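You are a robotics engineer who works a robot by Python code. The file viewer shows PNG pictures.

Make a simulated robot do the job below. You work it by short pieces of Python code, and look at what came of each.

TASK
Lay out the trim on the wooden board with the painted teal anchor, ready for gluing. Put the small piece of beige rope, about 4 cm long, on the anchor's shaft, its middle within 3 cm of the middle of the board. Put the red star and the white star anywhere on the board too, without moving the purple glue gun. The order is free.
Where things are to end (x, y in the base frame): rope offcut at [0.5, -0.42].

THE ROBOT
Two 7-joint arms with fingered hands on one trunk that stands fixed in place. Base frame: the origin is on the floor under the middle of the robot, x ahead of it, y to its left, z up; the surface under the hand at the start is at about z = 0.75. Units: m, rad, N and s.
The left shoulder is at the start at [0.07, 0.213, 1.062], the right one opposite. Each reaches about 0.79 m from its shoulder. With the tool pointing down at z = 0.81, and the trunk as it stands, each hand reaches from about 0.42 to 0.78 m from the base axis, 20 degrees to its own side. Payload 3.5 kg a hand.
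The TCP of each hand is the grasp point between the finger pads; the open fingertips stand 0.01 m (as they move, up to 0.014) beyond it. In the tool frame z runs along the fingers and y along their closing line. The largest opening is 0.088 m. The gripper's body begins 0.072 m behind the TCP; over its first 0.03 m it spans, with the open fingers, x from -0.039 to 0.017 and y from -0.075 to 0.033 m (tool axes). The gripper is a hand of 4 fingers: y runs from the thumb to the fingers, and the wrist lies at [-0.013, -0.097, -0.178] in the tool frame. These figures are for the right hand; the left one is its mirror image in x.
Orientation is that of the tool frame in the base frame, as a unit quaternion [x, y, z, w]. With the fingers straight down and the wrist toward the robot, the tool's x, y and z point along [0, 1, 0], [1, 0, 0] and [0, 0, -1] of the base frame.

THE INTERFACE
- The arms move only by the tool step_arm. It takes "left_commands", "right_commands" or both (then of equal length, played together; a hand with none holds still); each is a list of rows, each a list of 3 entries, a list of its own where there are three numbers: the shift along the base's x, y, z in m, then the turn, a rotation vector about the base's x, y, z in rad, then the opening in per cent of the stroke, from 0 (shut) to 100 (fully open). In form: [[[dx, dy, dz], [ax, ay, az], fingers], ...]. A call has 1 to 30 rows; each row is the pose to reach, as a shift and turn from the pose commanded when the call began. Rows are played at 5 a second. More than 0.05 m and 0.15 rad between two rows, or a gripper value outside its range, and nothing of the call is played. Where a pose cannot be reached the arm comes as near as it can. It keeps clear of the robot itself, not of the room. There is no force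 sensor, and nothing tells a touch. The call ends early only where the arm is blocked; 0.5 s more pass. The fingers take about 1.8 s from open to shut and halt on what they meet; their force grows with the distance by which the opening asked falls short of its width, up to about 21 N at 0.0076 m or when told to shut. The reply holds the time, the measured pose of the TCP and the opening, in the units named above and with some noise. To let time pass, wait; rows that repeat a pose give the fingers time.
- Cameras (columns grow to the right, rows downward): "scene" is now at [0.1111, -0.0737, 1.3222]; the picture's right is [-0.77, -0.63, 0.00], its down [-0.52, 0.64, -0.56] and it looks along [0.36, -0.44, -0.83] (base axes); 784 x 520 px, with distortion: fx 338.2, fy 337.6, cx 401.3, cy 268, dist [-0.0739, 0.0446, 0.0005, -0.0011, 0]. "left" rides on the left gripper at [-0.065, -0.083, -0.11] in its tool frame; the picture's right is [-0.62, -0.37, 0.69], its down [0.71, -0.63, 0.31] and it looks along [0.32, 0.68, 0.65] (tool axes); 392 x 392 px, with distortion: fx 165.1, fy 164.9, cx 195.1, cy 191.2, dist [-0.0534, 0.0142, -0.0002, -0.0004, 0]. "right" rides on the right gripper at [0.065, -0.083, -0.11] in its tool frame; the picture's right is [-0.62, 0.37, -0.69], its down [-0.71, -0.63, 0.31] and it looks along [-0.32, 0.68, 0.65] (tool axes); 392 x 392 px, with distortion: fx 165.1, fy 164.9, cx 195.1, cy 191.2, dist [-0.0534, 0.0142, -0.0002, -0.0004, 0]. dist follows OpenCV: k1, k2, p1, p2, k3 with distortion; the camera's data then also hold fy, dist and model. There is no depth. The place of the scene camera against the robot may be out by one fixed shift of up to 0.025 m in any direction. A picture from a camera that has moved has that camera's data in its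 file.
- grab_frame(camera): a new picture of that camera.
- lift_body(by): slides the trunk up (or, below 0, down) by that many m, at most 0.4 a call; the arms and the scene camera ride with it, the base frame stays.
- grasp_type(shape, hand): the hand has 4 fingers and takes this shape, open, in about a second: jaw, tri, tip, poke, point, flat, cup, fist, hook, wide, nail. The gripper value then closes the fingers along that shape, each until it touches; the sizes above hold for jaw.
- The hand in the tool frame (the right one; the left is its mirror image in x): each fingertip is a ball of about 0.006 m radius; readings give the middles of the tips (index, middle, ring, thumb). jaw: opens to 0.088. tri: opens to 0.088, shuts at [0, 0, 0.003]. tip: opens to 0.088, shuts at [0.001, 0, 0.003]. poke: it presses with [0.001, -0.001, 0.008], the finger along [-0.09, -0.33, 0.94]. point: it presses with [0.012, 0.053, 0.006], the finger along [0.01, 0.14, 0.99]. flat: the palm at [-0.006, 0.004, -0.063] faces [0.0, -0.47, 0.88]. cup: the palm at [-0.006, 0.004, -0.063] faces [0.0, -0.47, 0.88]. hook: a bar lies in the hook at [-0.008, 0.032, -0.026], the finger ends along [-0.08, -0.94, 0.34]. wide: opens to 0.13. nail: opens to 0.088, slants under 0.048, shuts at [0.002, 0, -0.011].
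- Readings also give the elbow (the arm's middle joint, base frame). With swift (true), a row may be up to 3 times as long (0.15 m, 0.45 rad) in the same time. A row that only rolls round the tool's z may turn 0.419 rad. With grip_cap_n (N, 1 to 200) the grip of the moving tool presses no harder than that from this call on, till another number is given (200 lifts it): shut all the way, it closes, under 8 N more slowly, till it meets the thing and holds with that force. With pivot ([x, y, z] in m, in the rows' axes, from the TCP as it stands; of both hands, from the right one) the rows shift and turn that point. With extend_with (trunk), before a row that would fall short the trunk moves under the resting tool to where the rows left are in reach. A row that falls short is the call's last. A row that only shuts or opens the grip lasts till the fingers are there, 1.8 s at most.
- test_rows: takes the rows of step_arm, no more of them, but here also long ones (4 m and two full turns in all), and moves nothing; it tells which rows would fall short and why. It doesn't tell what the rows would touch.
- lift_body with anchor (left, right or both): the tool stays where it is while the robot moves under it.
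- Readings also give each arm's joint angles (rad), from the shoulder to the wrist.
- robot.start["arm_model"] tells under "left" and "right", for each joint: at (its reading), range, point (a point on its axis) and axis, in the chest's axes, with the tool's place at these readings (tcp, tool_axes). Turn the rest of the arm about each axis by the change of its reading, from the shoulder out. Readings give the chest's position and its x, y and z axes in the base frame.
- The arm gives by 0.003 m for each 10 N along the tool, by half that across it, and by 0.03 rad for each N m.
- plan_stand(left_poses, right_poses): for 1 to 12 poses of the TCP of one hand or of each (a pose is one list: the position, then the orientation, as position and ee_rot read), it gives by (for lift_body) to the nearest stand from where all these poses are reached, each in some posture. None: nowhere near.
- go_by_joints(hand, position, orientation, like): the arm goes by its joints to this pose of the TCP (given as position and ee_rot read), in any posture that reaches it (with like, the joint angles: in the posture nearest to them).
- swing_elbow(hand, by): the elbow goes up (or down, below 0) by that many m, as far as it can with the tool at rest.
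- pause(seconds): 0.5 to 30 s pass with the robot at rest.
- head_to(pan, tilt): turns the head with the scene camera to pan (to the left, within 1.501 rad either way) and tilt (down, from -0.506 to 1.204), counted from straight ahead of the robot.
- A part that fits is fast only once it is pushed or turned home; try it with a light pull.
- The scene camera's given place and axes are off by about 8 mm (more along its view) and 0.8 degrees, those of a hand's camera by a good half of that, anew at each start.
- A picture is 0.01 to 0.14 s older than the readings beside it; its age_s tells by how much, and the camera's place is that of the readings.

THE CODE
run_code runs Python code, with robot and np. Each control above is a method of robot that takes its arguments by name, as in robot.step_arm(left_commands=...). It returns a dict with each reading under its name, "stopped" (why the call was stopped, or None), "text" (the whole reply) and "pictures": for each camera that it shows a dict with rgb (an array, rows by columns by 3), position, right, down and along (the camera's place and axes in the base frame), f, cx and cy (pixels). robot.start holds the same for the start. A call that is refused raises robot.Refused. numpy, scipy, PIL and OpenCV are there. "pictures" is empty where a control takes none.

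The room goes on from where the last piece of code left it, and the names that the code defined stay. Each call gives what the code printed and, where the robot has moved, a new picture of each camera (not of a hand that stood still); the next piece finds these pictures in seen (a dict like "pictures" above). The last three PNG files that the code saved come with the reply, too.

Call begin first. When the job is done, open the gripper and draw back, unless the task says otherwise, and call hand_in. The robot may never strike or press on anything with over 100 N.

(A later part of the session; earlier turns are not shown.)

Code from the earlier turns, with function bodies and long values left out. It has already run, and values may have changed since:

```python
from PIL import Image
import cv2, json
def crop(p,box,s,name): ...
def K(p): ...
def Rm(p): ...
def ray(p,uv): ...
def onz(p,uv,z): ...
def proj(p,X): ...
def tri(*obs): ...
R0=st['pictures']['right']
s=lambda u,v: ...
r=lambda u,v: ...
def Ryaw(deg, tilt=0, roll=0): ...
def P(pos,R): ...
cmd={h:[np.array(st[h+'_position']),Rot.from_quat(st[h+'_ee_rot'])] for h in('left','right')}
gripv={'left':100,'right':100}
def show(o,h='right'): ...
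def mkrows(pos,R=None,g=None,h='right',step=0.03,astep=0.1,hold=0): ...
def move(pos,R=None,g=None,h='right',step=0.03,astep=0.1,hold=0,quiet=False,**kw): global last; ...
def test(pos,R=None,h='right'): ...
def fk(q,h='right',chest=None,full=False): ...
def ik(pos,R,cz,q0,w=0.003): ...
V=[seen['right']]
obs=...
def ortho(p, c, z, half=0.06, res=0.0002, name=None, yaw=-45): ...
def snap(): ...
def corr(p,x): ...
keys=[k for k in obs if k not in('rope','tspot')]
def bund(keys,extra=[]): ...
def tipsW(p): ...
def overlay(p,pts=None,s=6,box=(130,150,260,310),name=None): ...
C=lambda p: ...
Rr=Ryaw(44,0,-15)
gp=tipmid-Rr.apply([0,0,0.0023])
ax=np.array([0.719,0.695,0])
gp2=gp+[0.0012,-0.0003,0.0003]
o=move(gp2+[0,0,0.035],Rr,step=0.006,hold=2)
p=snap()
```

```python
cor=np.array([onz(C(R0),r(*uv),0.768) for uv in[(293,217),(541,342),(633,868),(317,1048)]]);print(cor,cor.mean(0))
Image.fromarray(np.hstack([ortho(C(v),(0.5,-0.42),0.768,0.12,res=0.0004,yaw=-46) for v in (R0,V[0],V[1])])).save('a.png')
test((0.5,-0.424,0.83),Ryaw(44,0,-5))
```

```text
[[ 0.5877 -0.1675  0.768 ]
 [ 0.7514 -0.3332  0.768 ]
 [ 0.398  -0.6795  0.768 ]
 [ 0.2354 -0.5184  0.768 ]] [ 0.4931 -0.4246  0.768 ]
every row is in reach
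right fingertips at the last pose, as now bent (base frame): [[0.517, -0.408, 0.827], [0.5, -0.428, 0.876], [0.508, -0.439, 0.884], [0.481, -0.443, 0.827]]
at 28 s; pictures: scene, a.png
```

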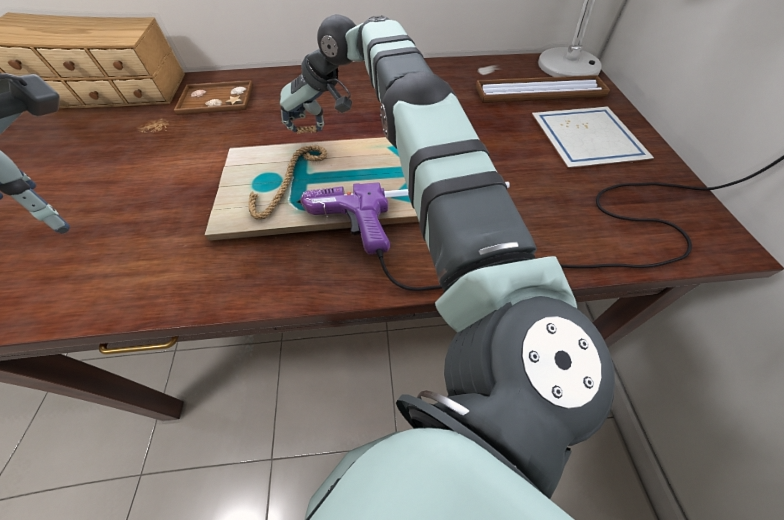

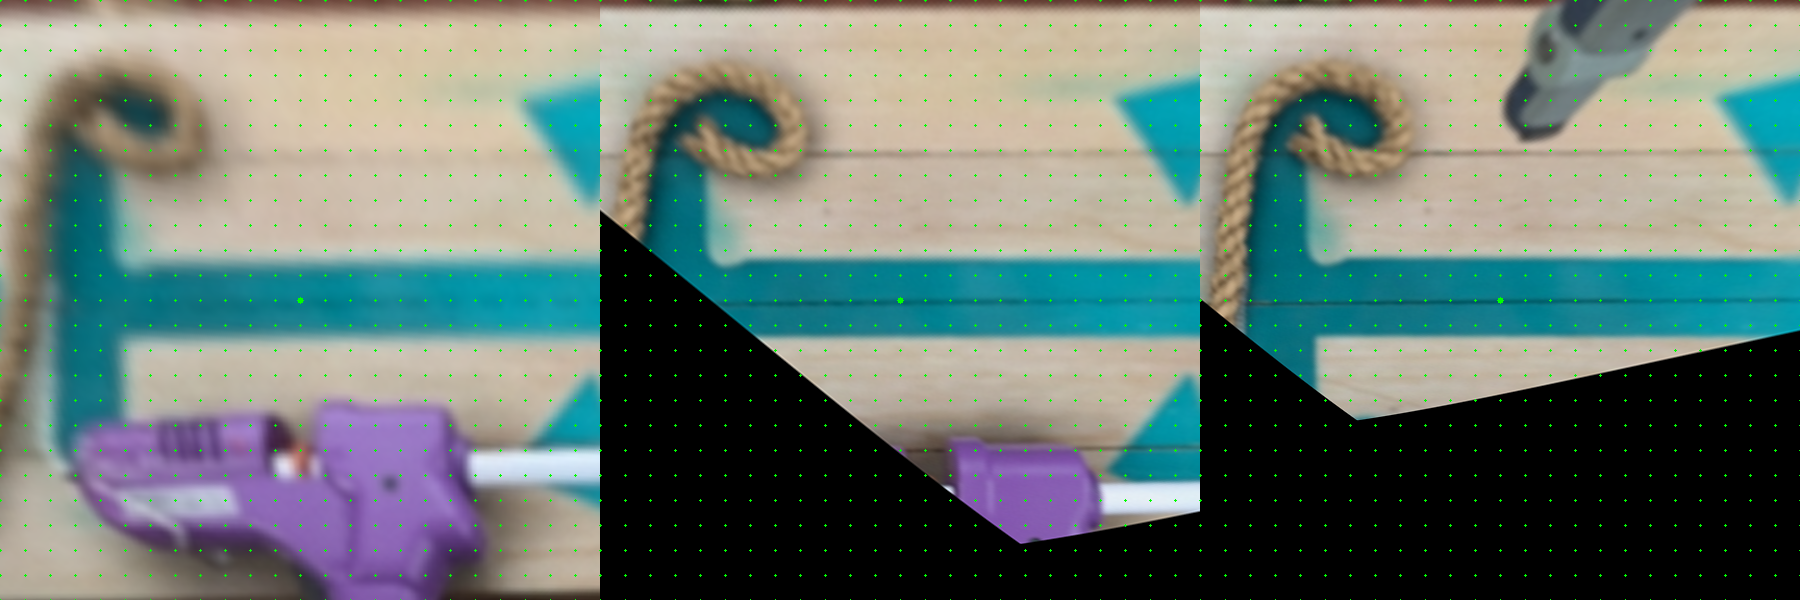

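```python
o=move((0.645,-0.462,0.825),Rr,step=0.01)
# rope centre in tool frame ~ (0,-0.002,0.004)
rt=np.array([0,-0.002,0.004])
pl=np.array([0.498,-0.4228,0.774])-Rr.apply(rt); pl[2]=0.7790; print(pl)
o=move((pl[0],pl[1],0.825),Rr,step=0.015,hold=1)
o=move(pl+[0,0,0.015],Rr,step=0.007,hold=3); p=snap(); print(tipsW(p))
overlay(p,pts=[np.array([0.498,-0.4228,0.768])+ax*t for t in(-0.0225,0,0.0225)],name='a.png');
```

```text
t 29.1 stop None pos [0.6446, -0.4617, 0.8256] err [-0.0004  0.0003  0.0006] rerr [ 0.0057  0.0023 -0.0024] w 0.0366 q [1.922, 0.625, -0.19, 0.401, -0.955, -0.834, -0.586] elb [0.3018, -0.3919, 1.0052] chest [0.0034, -0.0017, 0.9506]
[ 0.4987 -0.4207  0.779 ]
t 33.0 stop None pos [0.4986, -0.4193, 0.8249] err [-0.0001  0.0014 -0.0001] rerr [ 0.0045  0.005  -0.0009] w 0.0315 q [2.534, 0.284, -0.822, 1.689, -0.974, -0.311, -1.073] elb [0.246, -0.3151, 1.1669] chest [0.0033, -0.0019, 0.9503]
t 34.9 stop None pos [0.4984, -0.4207, 0.7942] err [-0.0003 -0.      0.0002] rerr [ 0.003   0.001  -0.0033] w 0.0321 q [2.471, 0.311, -0.801, 1.703, -0.962, -0.246, -1.121] elb [0.2588, -0.3235, 1.1518] chest [0.0033, -0.0019, 0.9503]
[[ 0.5145 -0.4075  0.7908]
 [ 0.4929 -0.4211  0.8353]
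 [ 0.4998 -0.4315  0.8441]
 [ 0.4829 -0.4354  0.792 ]]
at 35 s; pictures: scene, right, a.png
```

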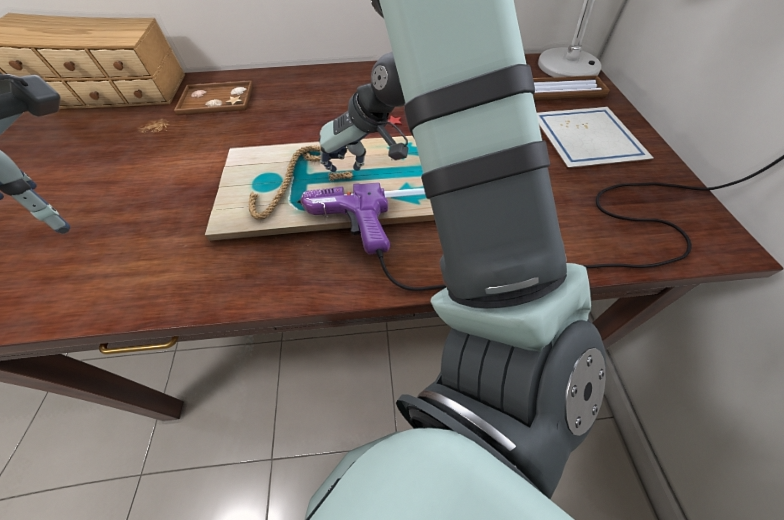

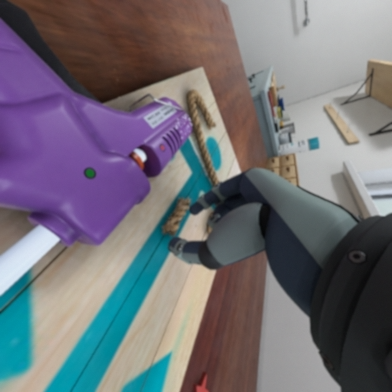

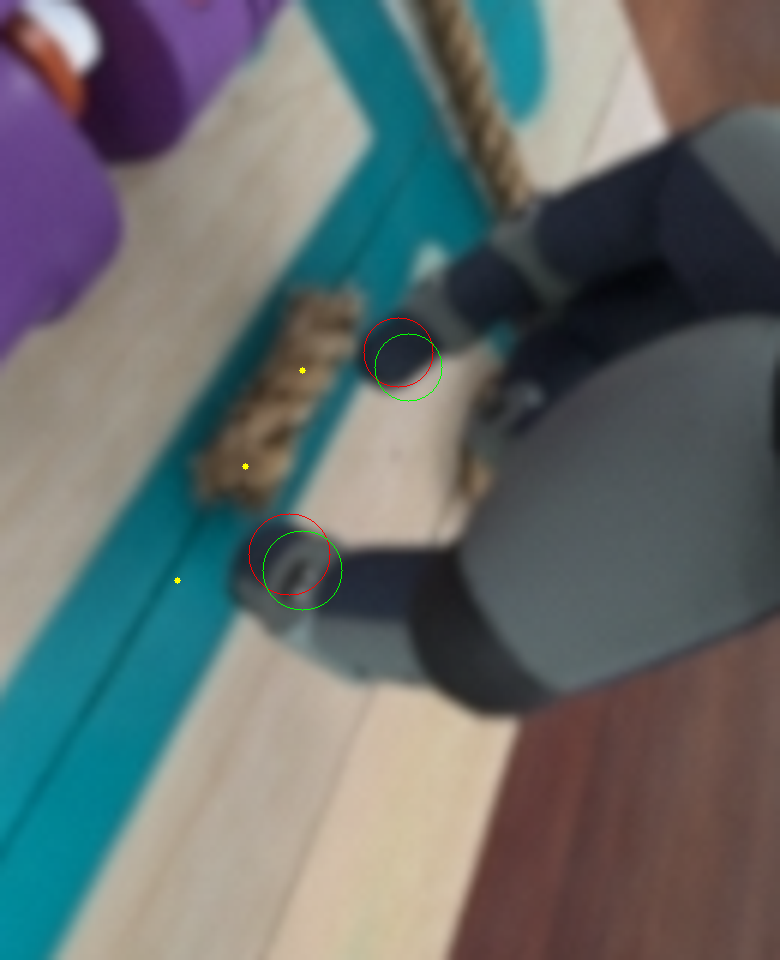

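```python
pA=p
o=move((0.50,-0.425,0.84),Rr,step=0.015,hold=2); pB=snap()
o=move((0.49,-0.43,0.86),Ryaw(0,0,0),g=70,hold=2); pC=snap()
o=move((0.46,-0.45,0.86),Ryaw(-46,0,0),hold=2); pD=snap()
ims=[ortho(C(v),(0.5,-0.42),0.774,0.06,res=0.0003,yaw=-46) for v in (pA,pB,pC,pD)]
Image.fromarray(np.vstack([np.hstack(ims[:2]),np.hstack(ims[2:])])).save('a.png')
```

```text
t 36.1 stop None pos [0.4995, -0.425, 0.841] err [-0.0005  0.      0.001 ] rerr [ 0.003   0.001  -0.0033] w 0.0321 q [2.562, 0.293, -0.829, 1.651, -0.981, -0.358, -1.042] elb [0.2391, -0.3201, 1.1698] chest [0.0033, -0.0019, 0.9503]
t 38.4 stop None pos [0.4908, -0.4298, 0.8604] err [0.0008 0.0002 0.0004] rerr [ 0.      0.     -0.0057] w 0.0592 q [2.674, 0.159, -0.799, 1.81, -0.661, -0.264, -0.337] elb [0.217, -0.2803, 1.1974] chest [0.0032, -0.0017, 0.9503]
t 40.8 stop None pos [0.4593, -0.4508, 0.859] err [-0.0007 -0.0008 -0.001 ] rerr [0.0074 0.003  0.0009] w 0.0592 q [2.665, -0.105, -0.756, 1.991, -0.241, -0.19, 0.391] elb [0.2244, -0.2046, 1.203] chest [0.0032, -0.0015, 0.9503]
at 41 s; pictures: scene, right, a.png
```

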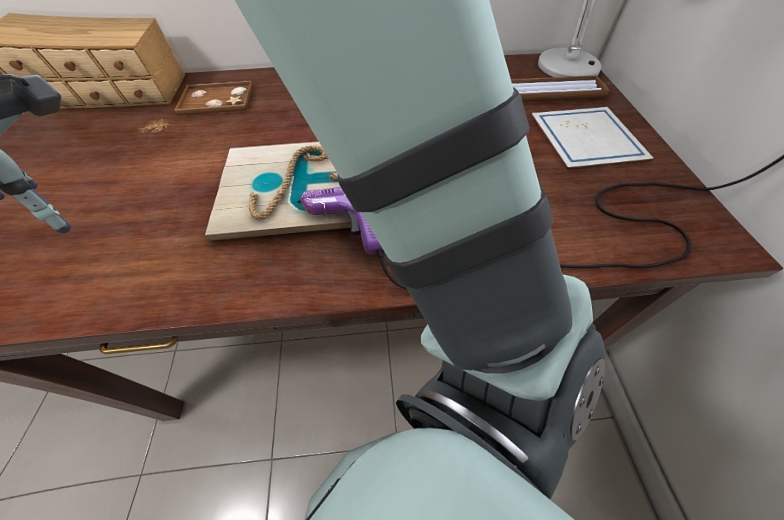

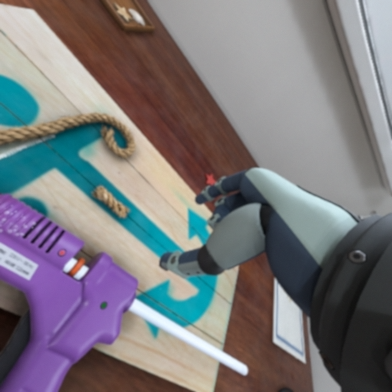

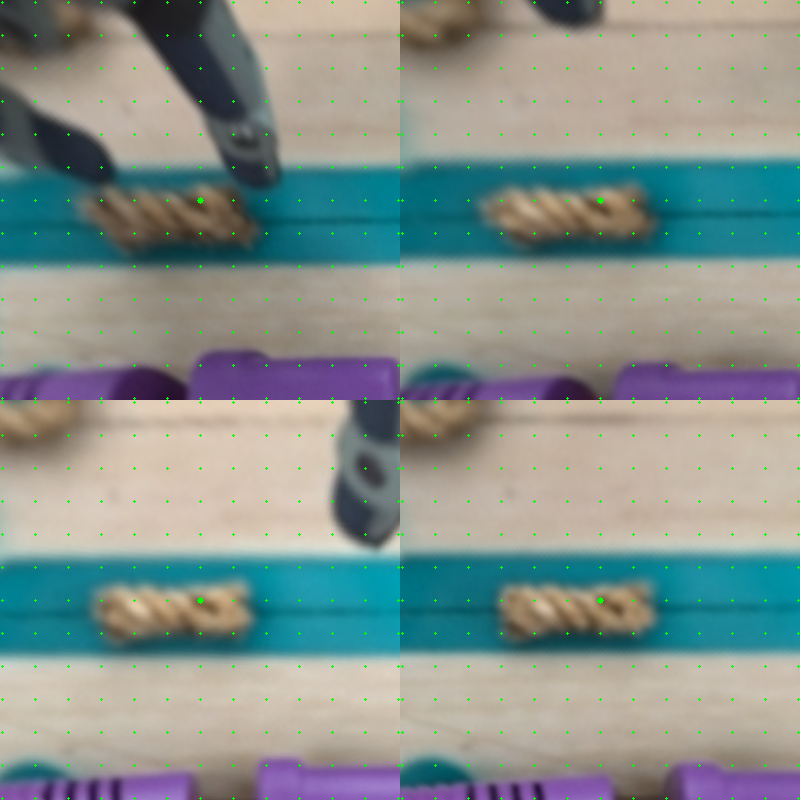

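```python
o=robot.grasp_type(shape='nail',hand='right'); last=o; gripv['right']=100
print(o['right_fingertips'],o['right_gripper_width'])
test((0.45,-0.72,0.82),Ryaw(-55))
o=move((0.45,-0.72,0.83),Ryaw(-55),hold=2); pW1=snap()
o=move((0.50,-0.68,0.83),Ryaw(-46),hold=2); pM=snap()
o=move((0.55,-0.635,0.81),Ryaw(-46),hold=2); pR1=snap()
red=np.array([0.5589,-0.6424,0.753]);wh=np.array([0.4444,-0.7373,0.753])
ims=[ortho(C(v),red,0.754,0.03,res=0.00015,yaw=-46) for v in (V[3],pM,pR1)]+[ortho(C(v),wh,0.754,0.03,res=0.00015,yaw=-46) for v in (V[2],pW1,pM)]
Image.fromarray(np.vstack([np.hstack(ims[:3]),np.hstack(ims[3:])])).save('a.png')
```

```text
[[-0.0001, 0.0469, 0.0034], [-0.0071, -0.0042, -0.0406], [-0.0213, -0.0064, -0.046], [0.0, -0.0498, 0.0012]] 0.079
every row is in reach
right fingertips at the last pose, as now bent (base frame): [[0.477, -0.758, 0.817], [0.442, -0.721, 0.86], [0.429, -0.727, 0.866], [0.421, -0.679, 0.819]]
t 45.0 stop None pos [0.448, -0.7219, 0.8307] err [-0.002  -0.0019  0.0007] rerr [-0.0013 -0.0025  0.0048] w 0.0803 q [2.375, 0.639, -0.902, 1.044, -0.302, -0.48, 0.265] elb [0.237, -0.4066, 1.1014] chest [0.0027, -0.0027, 0.9512]
t 47.0 stop None pos [0.501, -0.6798, 0.8284] err [ 0.001   0.0002 -0.0016] rerr [ 0.0022  0.0052 -0.0017] w 0.0803 q [2.321, 0.581, -0.817, 1.026, -0.34, -0.482, 0.236] elb [0.2575, -0.3951, 1.0947] chest [0.0028, -0.0031, 0.9512]
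t 48.9 stop None pos [0.5495, -0.6332, 0.8101] err [-0.0005  0.0018  0.0001] rerr [ 0.0048  0.0041 -0.0036] w 0.0803 q [2.222, 0.485, -0.712, 1.023, -0.267, -0.463, 0.325] elb [0.2856, -0.3671, 1.0852] chest [0.0029, -0.003, 0.9512]
at 50 s; pictures: scene, right, a.png
```

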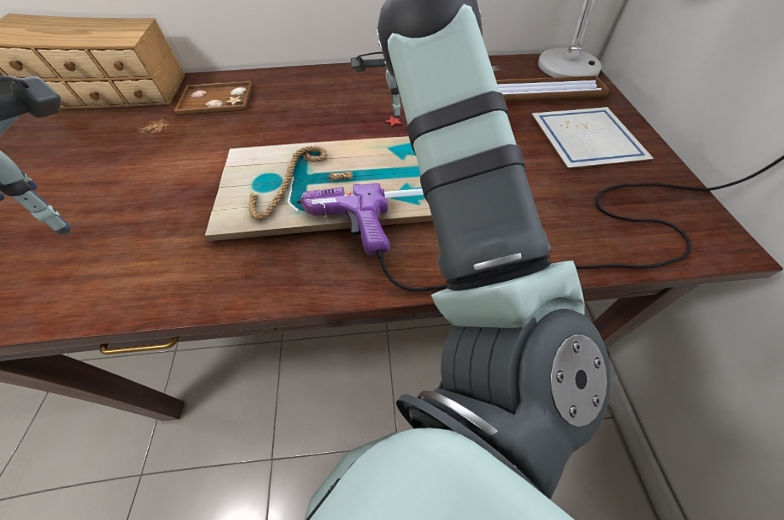

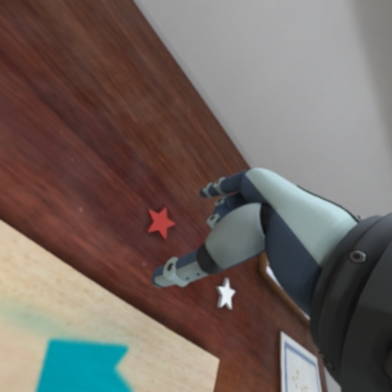

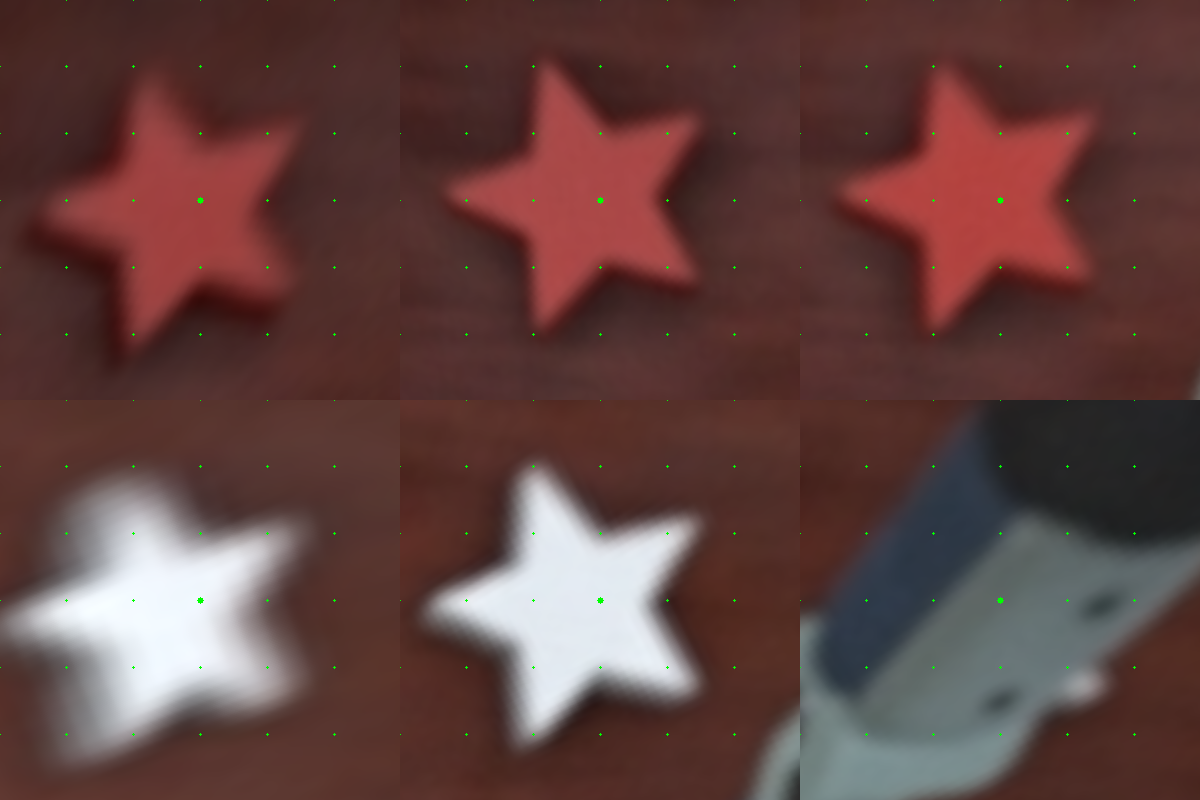

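```python
ims=[]
for g in (60,52,45,38,30,22,10):
    o=move(cmd['right'][0],g=g,hold=2,quiet=True); t=o['right_fingertips']; print(g,o['right_gripper_width'],t[0],t[3])
    if g in(52,38,22,10):
        p=snap(); ims.append(overlay(p,box=(140,170,240,290)))
Image.fromarray(np.vstack([np.hstack(ims[:2]),np.hstack(ims[2:])])).save('a.png')
```

```text
60 0.0545 [0.0013, 0.0283, -0.0061] [0.0003, -0.0293, -0.0077]
52 0.0444 [-0.0001, 0.0294, -0.0115] [0.0015, -0.0284, -0.0107]
45 0.0401 [0.0008, 0.0262, -0.0113] [0.0001, -0.0266, -0.0106]
38 0.034 [0.0005, 0.0225, -0.0111] [0.0007, -0.0237, -0.0109]
30 0.0272 [0.0017, 0.0184, -0.0115] [0.0007, -0.0192, -0.0122]
22 0.0202 [0.0014, 0.0161, -0.0103] [0.0021, -0.0163, -0.0121]
10 0.0089 [0.0029, 0.0094, -0.0104] [0.0013, -0.0108, -0.0121]
at 62 s; pictures: scene, right, a.png
```

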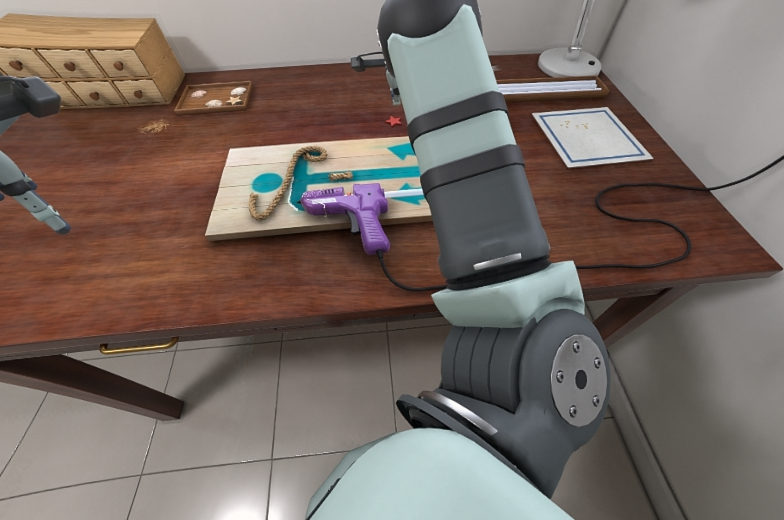

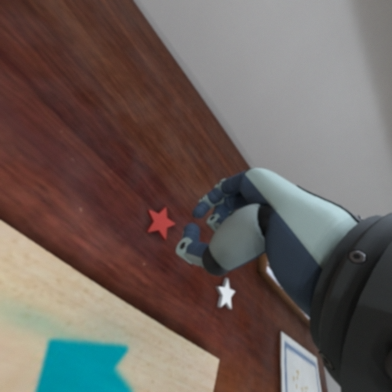

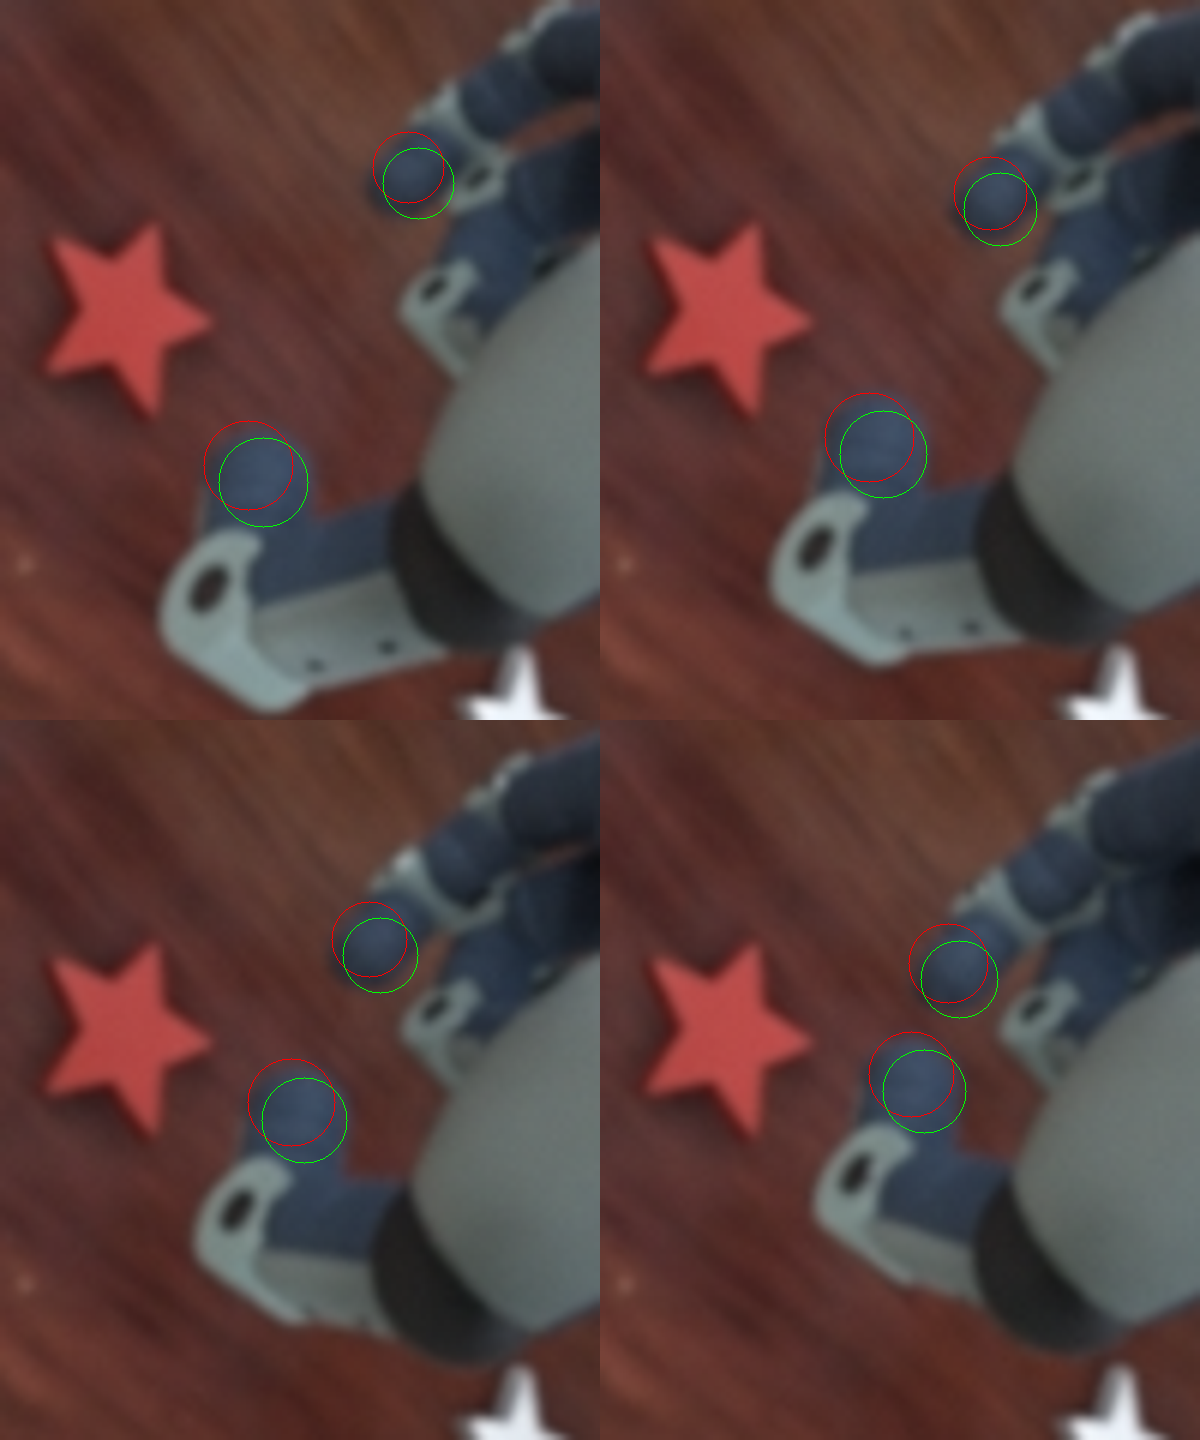

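```python
cb=lambda u,v:(140+(u+.5)/6-.5,170+(v+.5)/6-.5)
ex=[]
for p,(th,ix) in zip(V[-4:],[((256,474),(408,181)),((277,443),(392,202)),((298,390),(373,228)),((317,362),(351,252))]):
    T=tipsW(p); ex+=[(p,T[3],np.array(cb(*th))),(p,T[0],np.array(cb(*ix)))]
def cent(p,X,kind,half=0.028):
    im=ortho(C(p),X,0.754,half,res=0.0002,yaw=-46).astype(int)
    m=((im[...,0]>135)&(im[...,0]>im[...,1]*1.8)) if kind=='red' else (im.min(2)>165)
    m=cv2.morphologyEx(m.astype(np.uint8),cv2.MORPH_CLOSE,np.ones((7,7),np.uint8))
    n,l,stt,cc=cv2.connectedComponentsWithStats(m);i=1+np.argmax(stt[1:,4]);c=(cc[i]+.5-im.shape[0]/2)*0.0002
    Xw=np.array([X[0],X[1],0.754])+c[0]*RT-c[1]*UP
    return Xw,proj(C(p),Xw)[0]
UP=np.array([np.cos(np.radians(-46)),np.sin(np.radians(-46)),0]);RT=np.array([UP[1],-UP[0],0])
obs['red']=[(p,cent(p,red,'red')[1]) for p in (V[0],V[3],pM,pR1)]
obs['wstar']=[(p,cent(p,wh,'w')[1]) for p in (V[1],V[2],pW1,pR1)]
xc=bund(keys,ex)
for p in (V[0],V[3],pM,pR1): print(cent(p,red,'red')[0])
for p in (V[2],pW1,pR1): print(cent(p,wh,'w')[0])
```

```text
x [-0.0012 -0.0018 -0.0024  0.001   0.0038  0.0008] rms 0.4637642765003412 before 0.9902604775568701
sd [0.0003 0.0003 0.0005 0.0017 0.0019 0.002 ]
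fr [ 0.3988 -0.6801  0.7692]
fl [ 0.7557 -0.3336  0.7714]
wstar [ 0.4453 -0.735   0.7536]
red [ 0.5609 -0.6423  0.7528]
arrowtip [ 0.4936 -0.5388  0.7681]
traystar [ 0.9319 -0.4617  0.7577]
paper [ 0.3219 -0.8762  0.7526]
barb [ 0.4433 -0.5285  0.7687]
spot [ 0.5454 -0.4259  0.7698]
pl1 [ 0.7207 -0.2877  0.7641]
inner [ 0.5426 -0.3594  0.7701]
traycorner [ 0.9696 -0.544   0.7607]
[ 0.5614 -0.6419  0.754 ]
[ 0.5602 -0.6401  0.754 ]
[ 0.5607 -0.6419  0.754 ]
[ 0.5609 -0.6417  0.754 ]
[ 0.4464 -0.7327  0.754 ]
[ 0.4457 -0.7351  0.754 ]
[ 0.4451 -0.7343  0.754 ]
at 62 s; pictures: none, as the robot has not moved
```

```python
red=np.array([0.5608,-0.6418,0.754]);wh=np.array([0.4455,-0.7348,0.754])
Rs=Ryaw(-46)
def gpt(c,z): 
    t=c+0.0045*RT-Rs.apply([0.0008,-0.0002,0]); t[2]=z; return t
o=move(cmd['right'][0],g=48,hold=1)
o=move(gpt(red,0.775),Rs,step=0.01,hold=1)
o=move(gpt(red,0.757),Rs,step=0.005,hold=3); p=snap(); T=tipsW(p); print(T, (T[0]+T[3])/2-red)
print(cent(p,red,'red')[0])
below=[np.r_[T[i][:2],0.754] for i in(0,3)]
overlay(p,pts=below,box=(140,170,240,290),s=8,name='a.png');
```

```text
t 63.0 stop None pos [0.5496, -0.6331, 0.8102] err [-0.0004  0.0019  0.0002] rerr [ 0.0048  0.0041 -0.0036] w 0.042 q [2.222, 0.487, -0.712, 1.023, -0.269, -0.463, 0.325] elb [0.2803, -0.3696, 1.0875] chest [0.0031, -0.0029, 0.9512]
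t 64.3 stop None pos [0.5558, -0.6444, 0.7747] err [-0.0013  0.0012 -0.0003] rerr [ 0.0056  0.0022 -0.0036] w 0.042 q [2.114, 0.539, -0.658, 0.935, -0.262, -0.44, 0.335] elb [0.29, -0.3769, 1.0596] chest [0.0031, -0.0029, 0.9512]
t 65.9 stop None pos [0.5564, -0.6454, 0.756] err [-0.0007  0.0002 -0.001 ] rerr [ 0.0048  0.0041 -0.0036] w 0.042 q [2.072, 0.55, -0.637, 0.932, -0.255, -0.408, 0.339] elb [0.2944, -0.3817, 1.045] chest [0.0031, -0.0029, 0.9512]
[[ 0.5757 -0.6645  0.7654]
 [ 0.5491 -0.6487  0.7951]
 [ 0.5375 -0.6558  0.8025]
 [ 0.5379 -0.6249  0.7672]] [-0.004  -0.0029  0.0123]
[ 0.563  -0.6362  0.754 ]
at 66 s; pictures: scene, right, a.png
```

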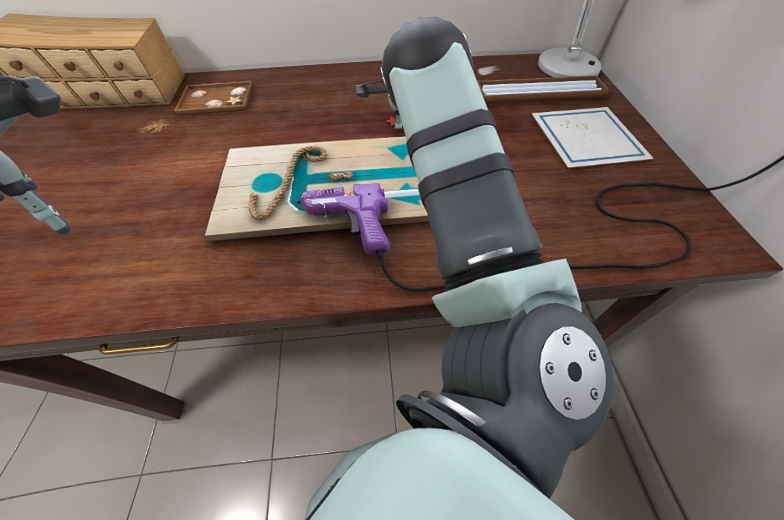

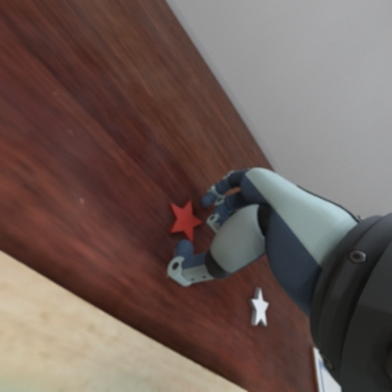

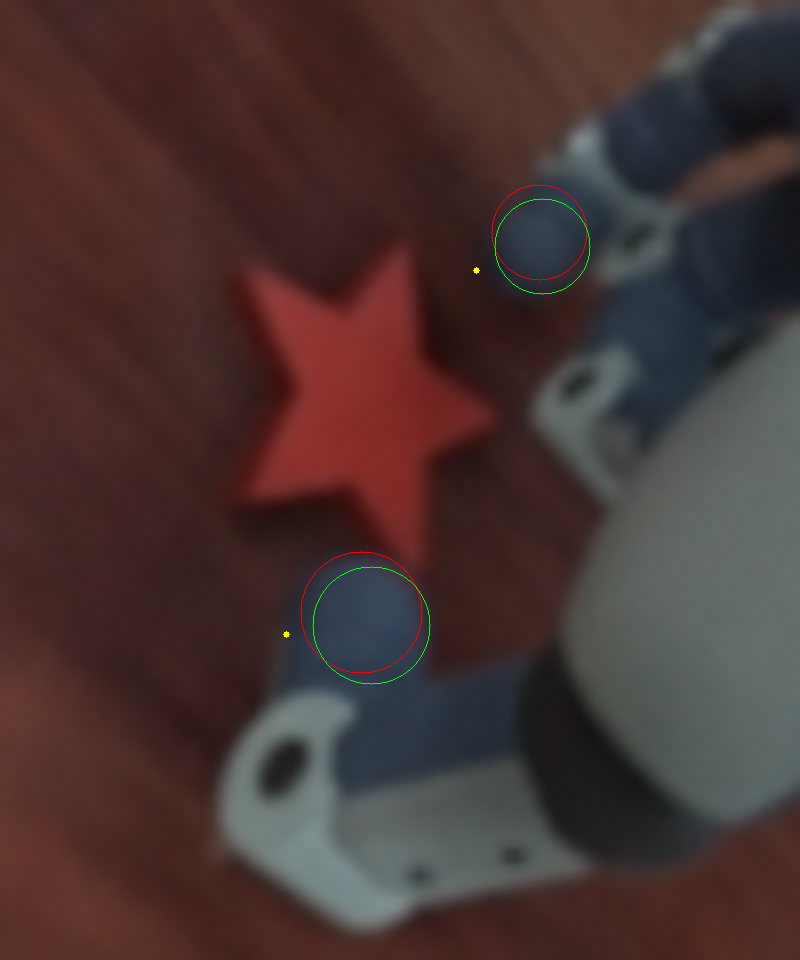

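```python
def descend(xy,zs,thr=0.0013):
    for z in zs:
        o=move((xy[0],xy[1],z),step=0.003,hold=1,quiet=True)
        t=np.array(o['right_fingertips']); e=np.array(o['right_position'])-cmd['right'][0]
        print(round(z,4),'err',e,'w',o['right_gripper_width'],t[0],t[3],o['right_ee_rot'])
    return o
xy=gpt(red,0)[:2]+[0.0005,0]
o=descend(xy,[0.751,0.749,0.747,0.7455,0.744])
p=snap(); overlay(p,box=(140,170,240,290),s=8,name='a.png');
```

```text
0.751 err [ 0.0004 -0.0006  0.0001] w 0.042 [ 0.0007  0.0271 -0.0096] [ 0.0008 -0.0277 -0.011 ] [0.928, 0.373, -0.001, -0.003]
0.749 err [-0.0009 -0.0007 -0.0011] w 0.042 [ 0.0007  0.0271 -0.0096] [ 0.0008 -0.0277 -0.011 ] [0.928, 0.373, -0.001, -0.003]
0.747 err [-0.0002  0.0012 -0.0009] w 0.042 [ 0.0007  0.0271 -0.0096] [ 0.0008 -0.0277 -0.011 ] [0.928, 0.373, 0.0, -0.003]
0.7455 err [ 0.0008 -0.0008 -0.0002] w 0.0421 [ 0.0008  0.0271 -0.0107] [ 0.0008 -0.0277 -0.011 ] [0.928, 0.373, -0.001, -0.002]
0.744 err [ 0.0008 -0.0005  0.0011] w 0.0424 [ 0.0008  0.0271 -0.0107] [ 0.0008 -0.0277 -0.011 ] [0.928, 0.373, 0.001, -0.001]
at 69 s; pictures: scene, right, a.png
```

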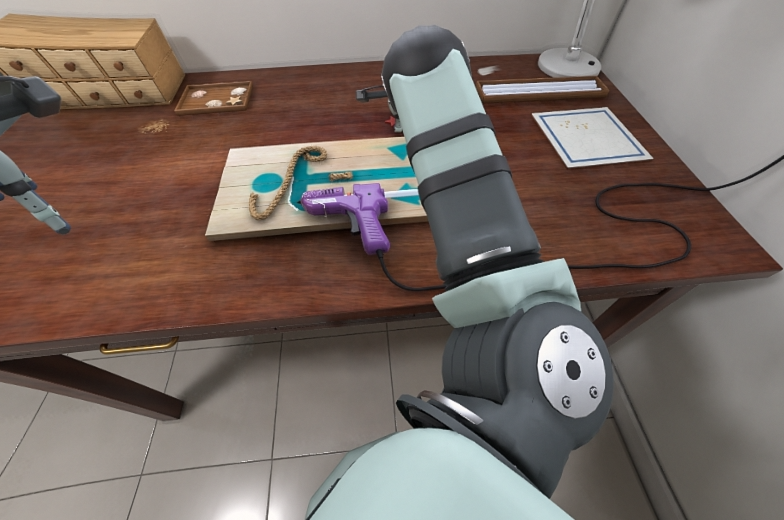

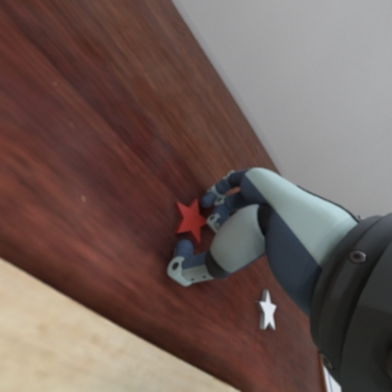

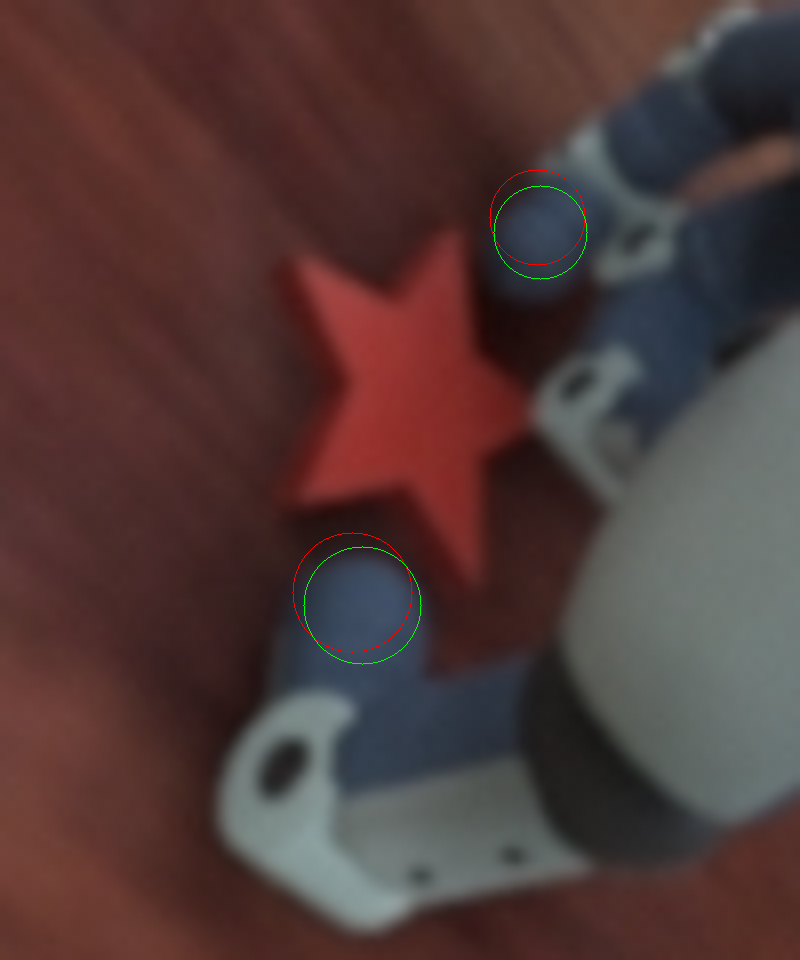

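```python
o=move(cmd['right'][0],g=0,hold=3,grip_cap_n=5); print(o['right_fingertips'])
p=snap(); overlay(p,box=(140,170,240,290),s=8,name='a.png');
```

```text
t 70.3 stop None pos [0.5584, -0.6461, 0.7452] err [ 0.0008 -0.0005  0.0012] rerr [ 0.0026 -0.0011 -0.0036] w 0.0197 q [2.04, 0.56, -0.62, 0.911, -0.251, -0.398, 0.342] elb [0.2957, -0.3871, 1.0375] chest [0.0028, -0.0026, 0.9512]
[[0.0023, 0.0139, -0.0098], [-0.0075, -0.0029, -0.0391], [-0.0208, -0.0059, -0.0465], [0.0015, -0.0178, -0.0112]]
at 70 s; pictures: scene, right, a.png
```

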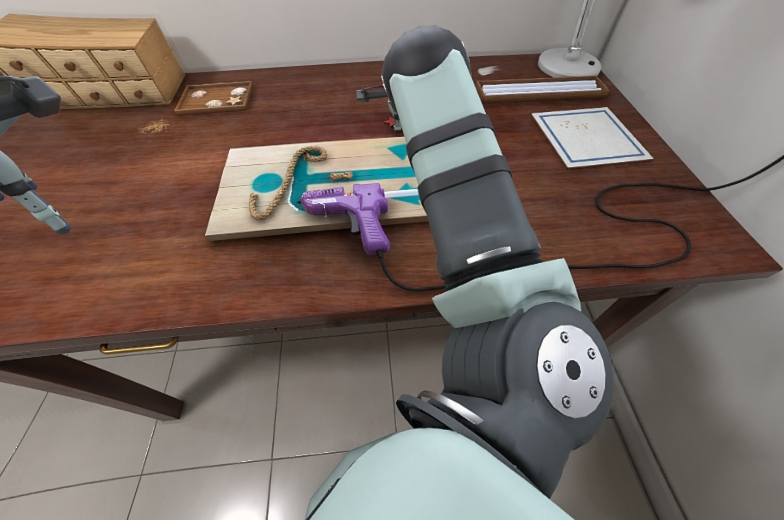

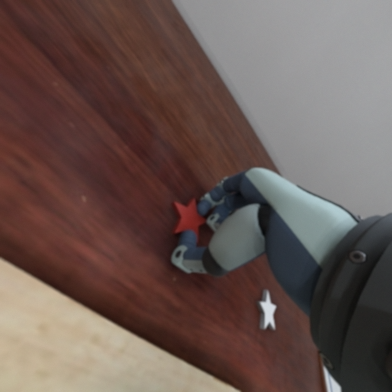

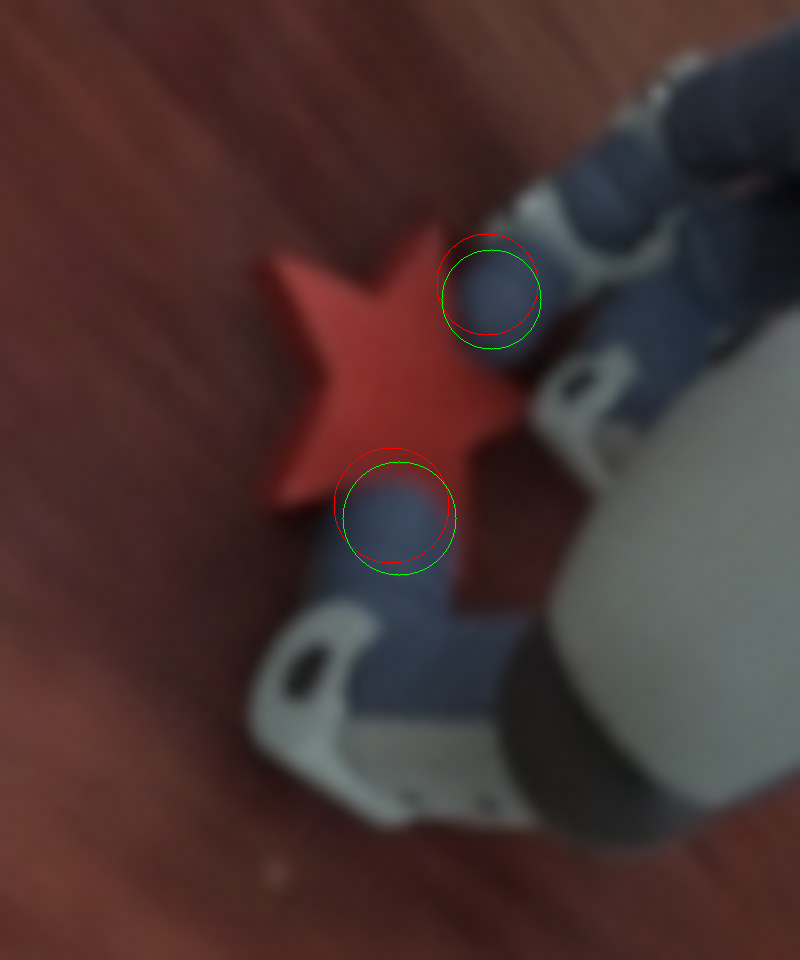

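```python
b=cmd['right'][0].copy()
o=move(b+[0,0,0.010],step=0.003,hold=1)
o=move(b+[0,0,0.034],step=0.006,hold=2); print(o['right_fingertips'])
p=snap(); overlay(p,box=(140,170,240,290),s=8,name='a.png');
```

```text
t 71.7 stop None pos [0.5567, -0.6443, 0.7535] err [-0.0009  0.0013 -0.0005] rerr [ 0.0022  0.0052 -0.0036] w 0.017 q [2.065, 0.553, -0.632, 0.927, -0.253, -0.407, 0.337] elb [0.2944, -0.3818, 1.0451] chest [0.0031, -0.0029, 0.9512]
t 73.0 stop None pos [0.5584, -0.6456, 0.7771] err [ 0.0008  0.     -0.0009] rerr [ 0.0022  0.0052 -0.0036] w 0.017 q [2.114, 0.545, -0.651, 0.922, -0.257, -0.454, 0.33] elb [0.2875, -0.383, 1.0583] chest [0.0031, -0.0029, 0.9512]
[[0.0036, 0.0141, -0.0096], [-0.0066, -0.0021, -0.0474], [-0.021, -0.0047, -0.0527], [0.0018, -0.0162, -0.0114]]
at 73 s; pictures: scene, right, a.png
```

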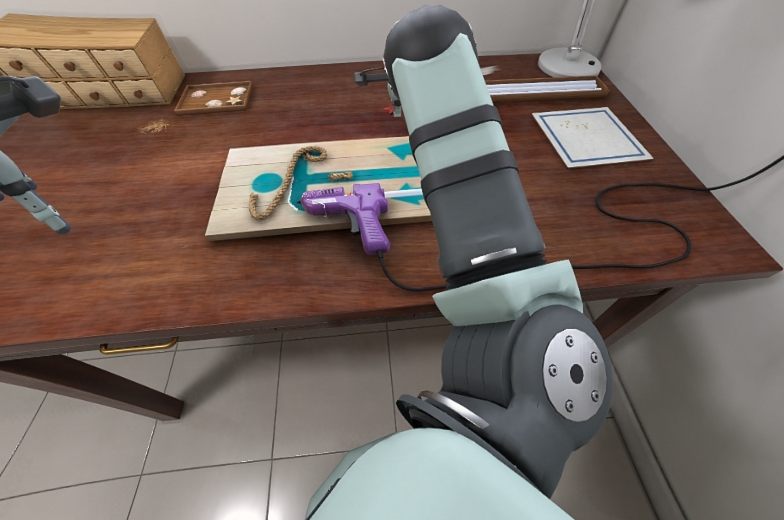

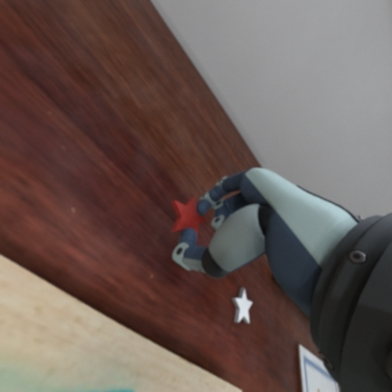

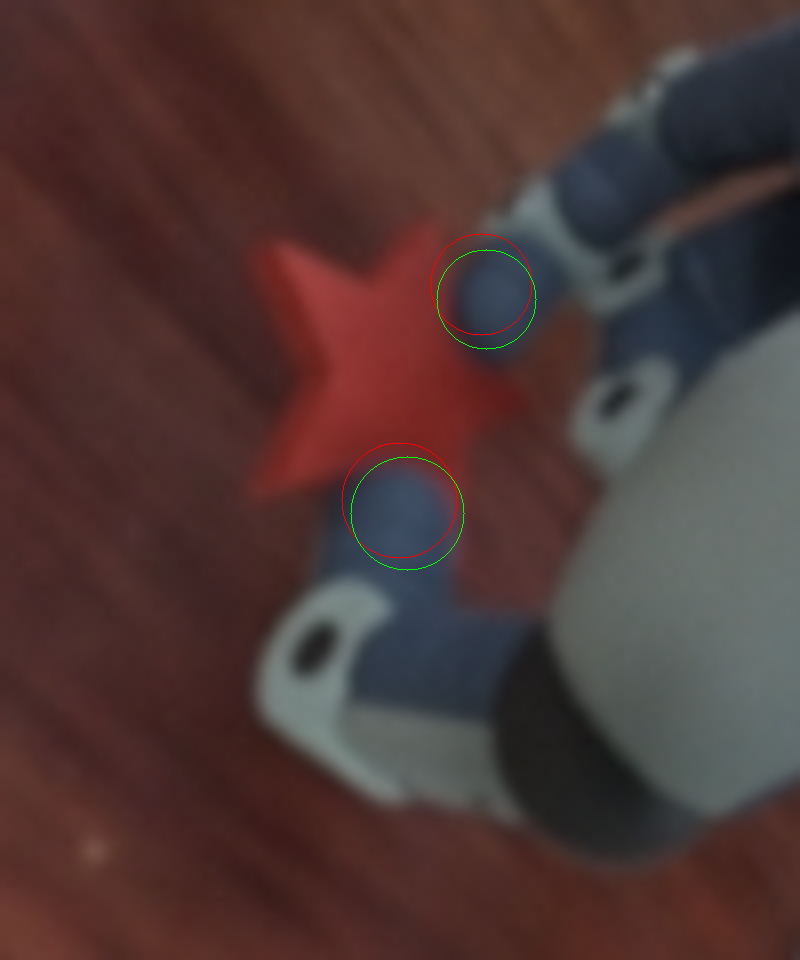

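```python
def smooth(pos,n,hold=1,R=None):
    global last
    p0=cmd['right'][0]; d=np.array(pos,float)-p0
    rows=[[(d*(0.5-0.5*np.cos(np.pi*i/n))).tolist(),[0,0,0],float(gripv['right'])] for i in range(1,n+1)]
    rows+=[rows[-1]]*hold
    o=robot.step_arm(right_commands=rows); cmd['right'][0]=np.array(pos,float); last=o; show(o); return o
O=np.array([0.5,-0.42,0])
dr=O+0.05*RT+0.072*UP; print(dr)
o=smooth((dr[0],dr[1],0.782),20,hold=2)
p=snap(); overlay(p,box=(140,170,240,290),s=8,name='a.png');
```

```text
[ 0.514  -0.5065  0.    ]
t 77.6 stop None pos [0.5139, -0.5076, 0.7833] err [-0.0001 -0.0011  0.0013] rerr [ 0.0048  0.0041 -0.0036] w 0.017 q [2.386, 0.129, -0.696, 1.696, -0.192, -0.115, 0.403] elb [0.2851, -0.2677, 1.1447] chest [0.0036, -0.0023, 0.9512]
at 78 s; pictures: scene, right, a.png
```

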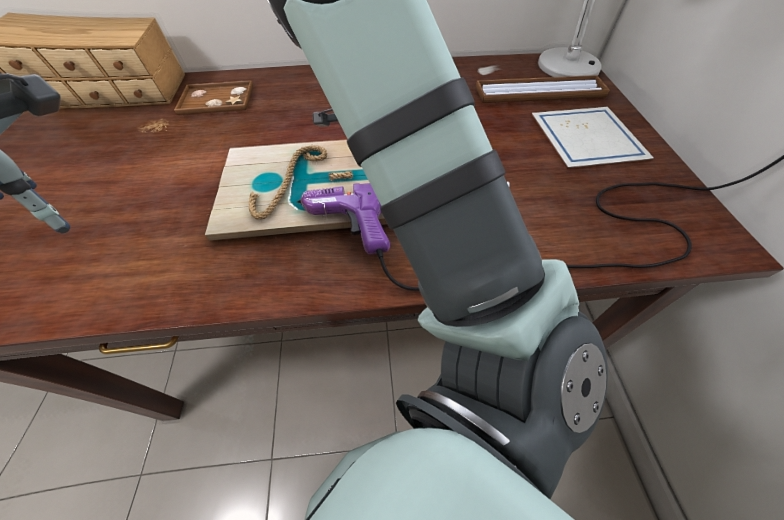

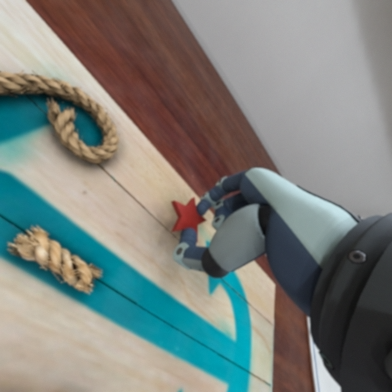

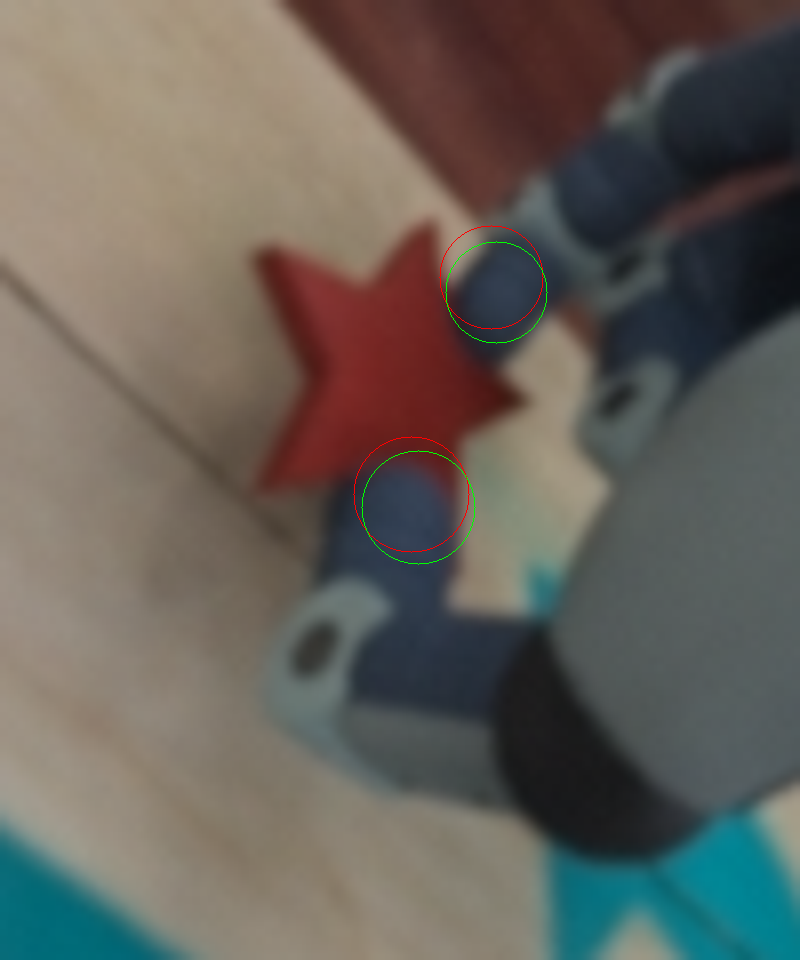

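```python
o=descend(dr[:2],[0.771,0.768,0.766,0.7645])
p=snap(); overlay(p,box=(140,170,240,290),s=8,name='a.png');
```

```text
0.771 err [-0.0001  0.0009 -0.0003] w 0.017 [ 0.0036  0.0141 -0.0096] [ 0.0018 -0.0162 -0.0114] [0.928, 0.373, 0.0, -0.002]
0.768 err [ 0.001  -0.0005 -0.0011] w 0.0172 [ 0.0021  0.0135 -0.0113] [ 0.0018 -0.0166 -0.0112] [0.928, 0.373, -0.002, -0.002]
0.766 err [0.0005 0.0003 0.001 ] w 0.0173 [ 0.0021  0.0135 -0.0113] [ 0.0018 -0.0166 -0.0112] [0.928, 0.373, -0.001, -0.001]
0.7645 err [0.0006 0.0003 0.0021] w 0.0171 [ 0.0021  0.0135 -0.0113] [ 0.0018 -0.0166 -0.0112] [0.928, 0.373, 0.0, -0.002]
at 80 s; pictures: scene, right, a.png
```

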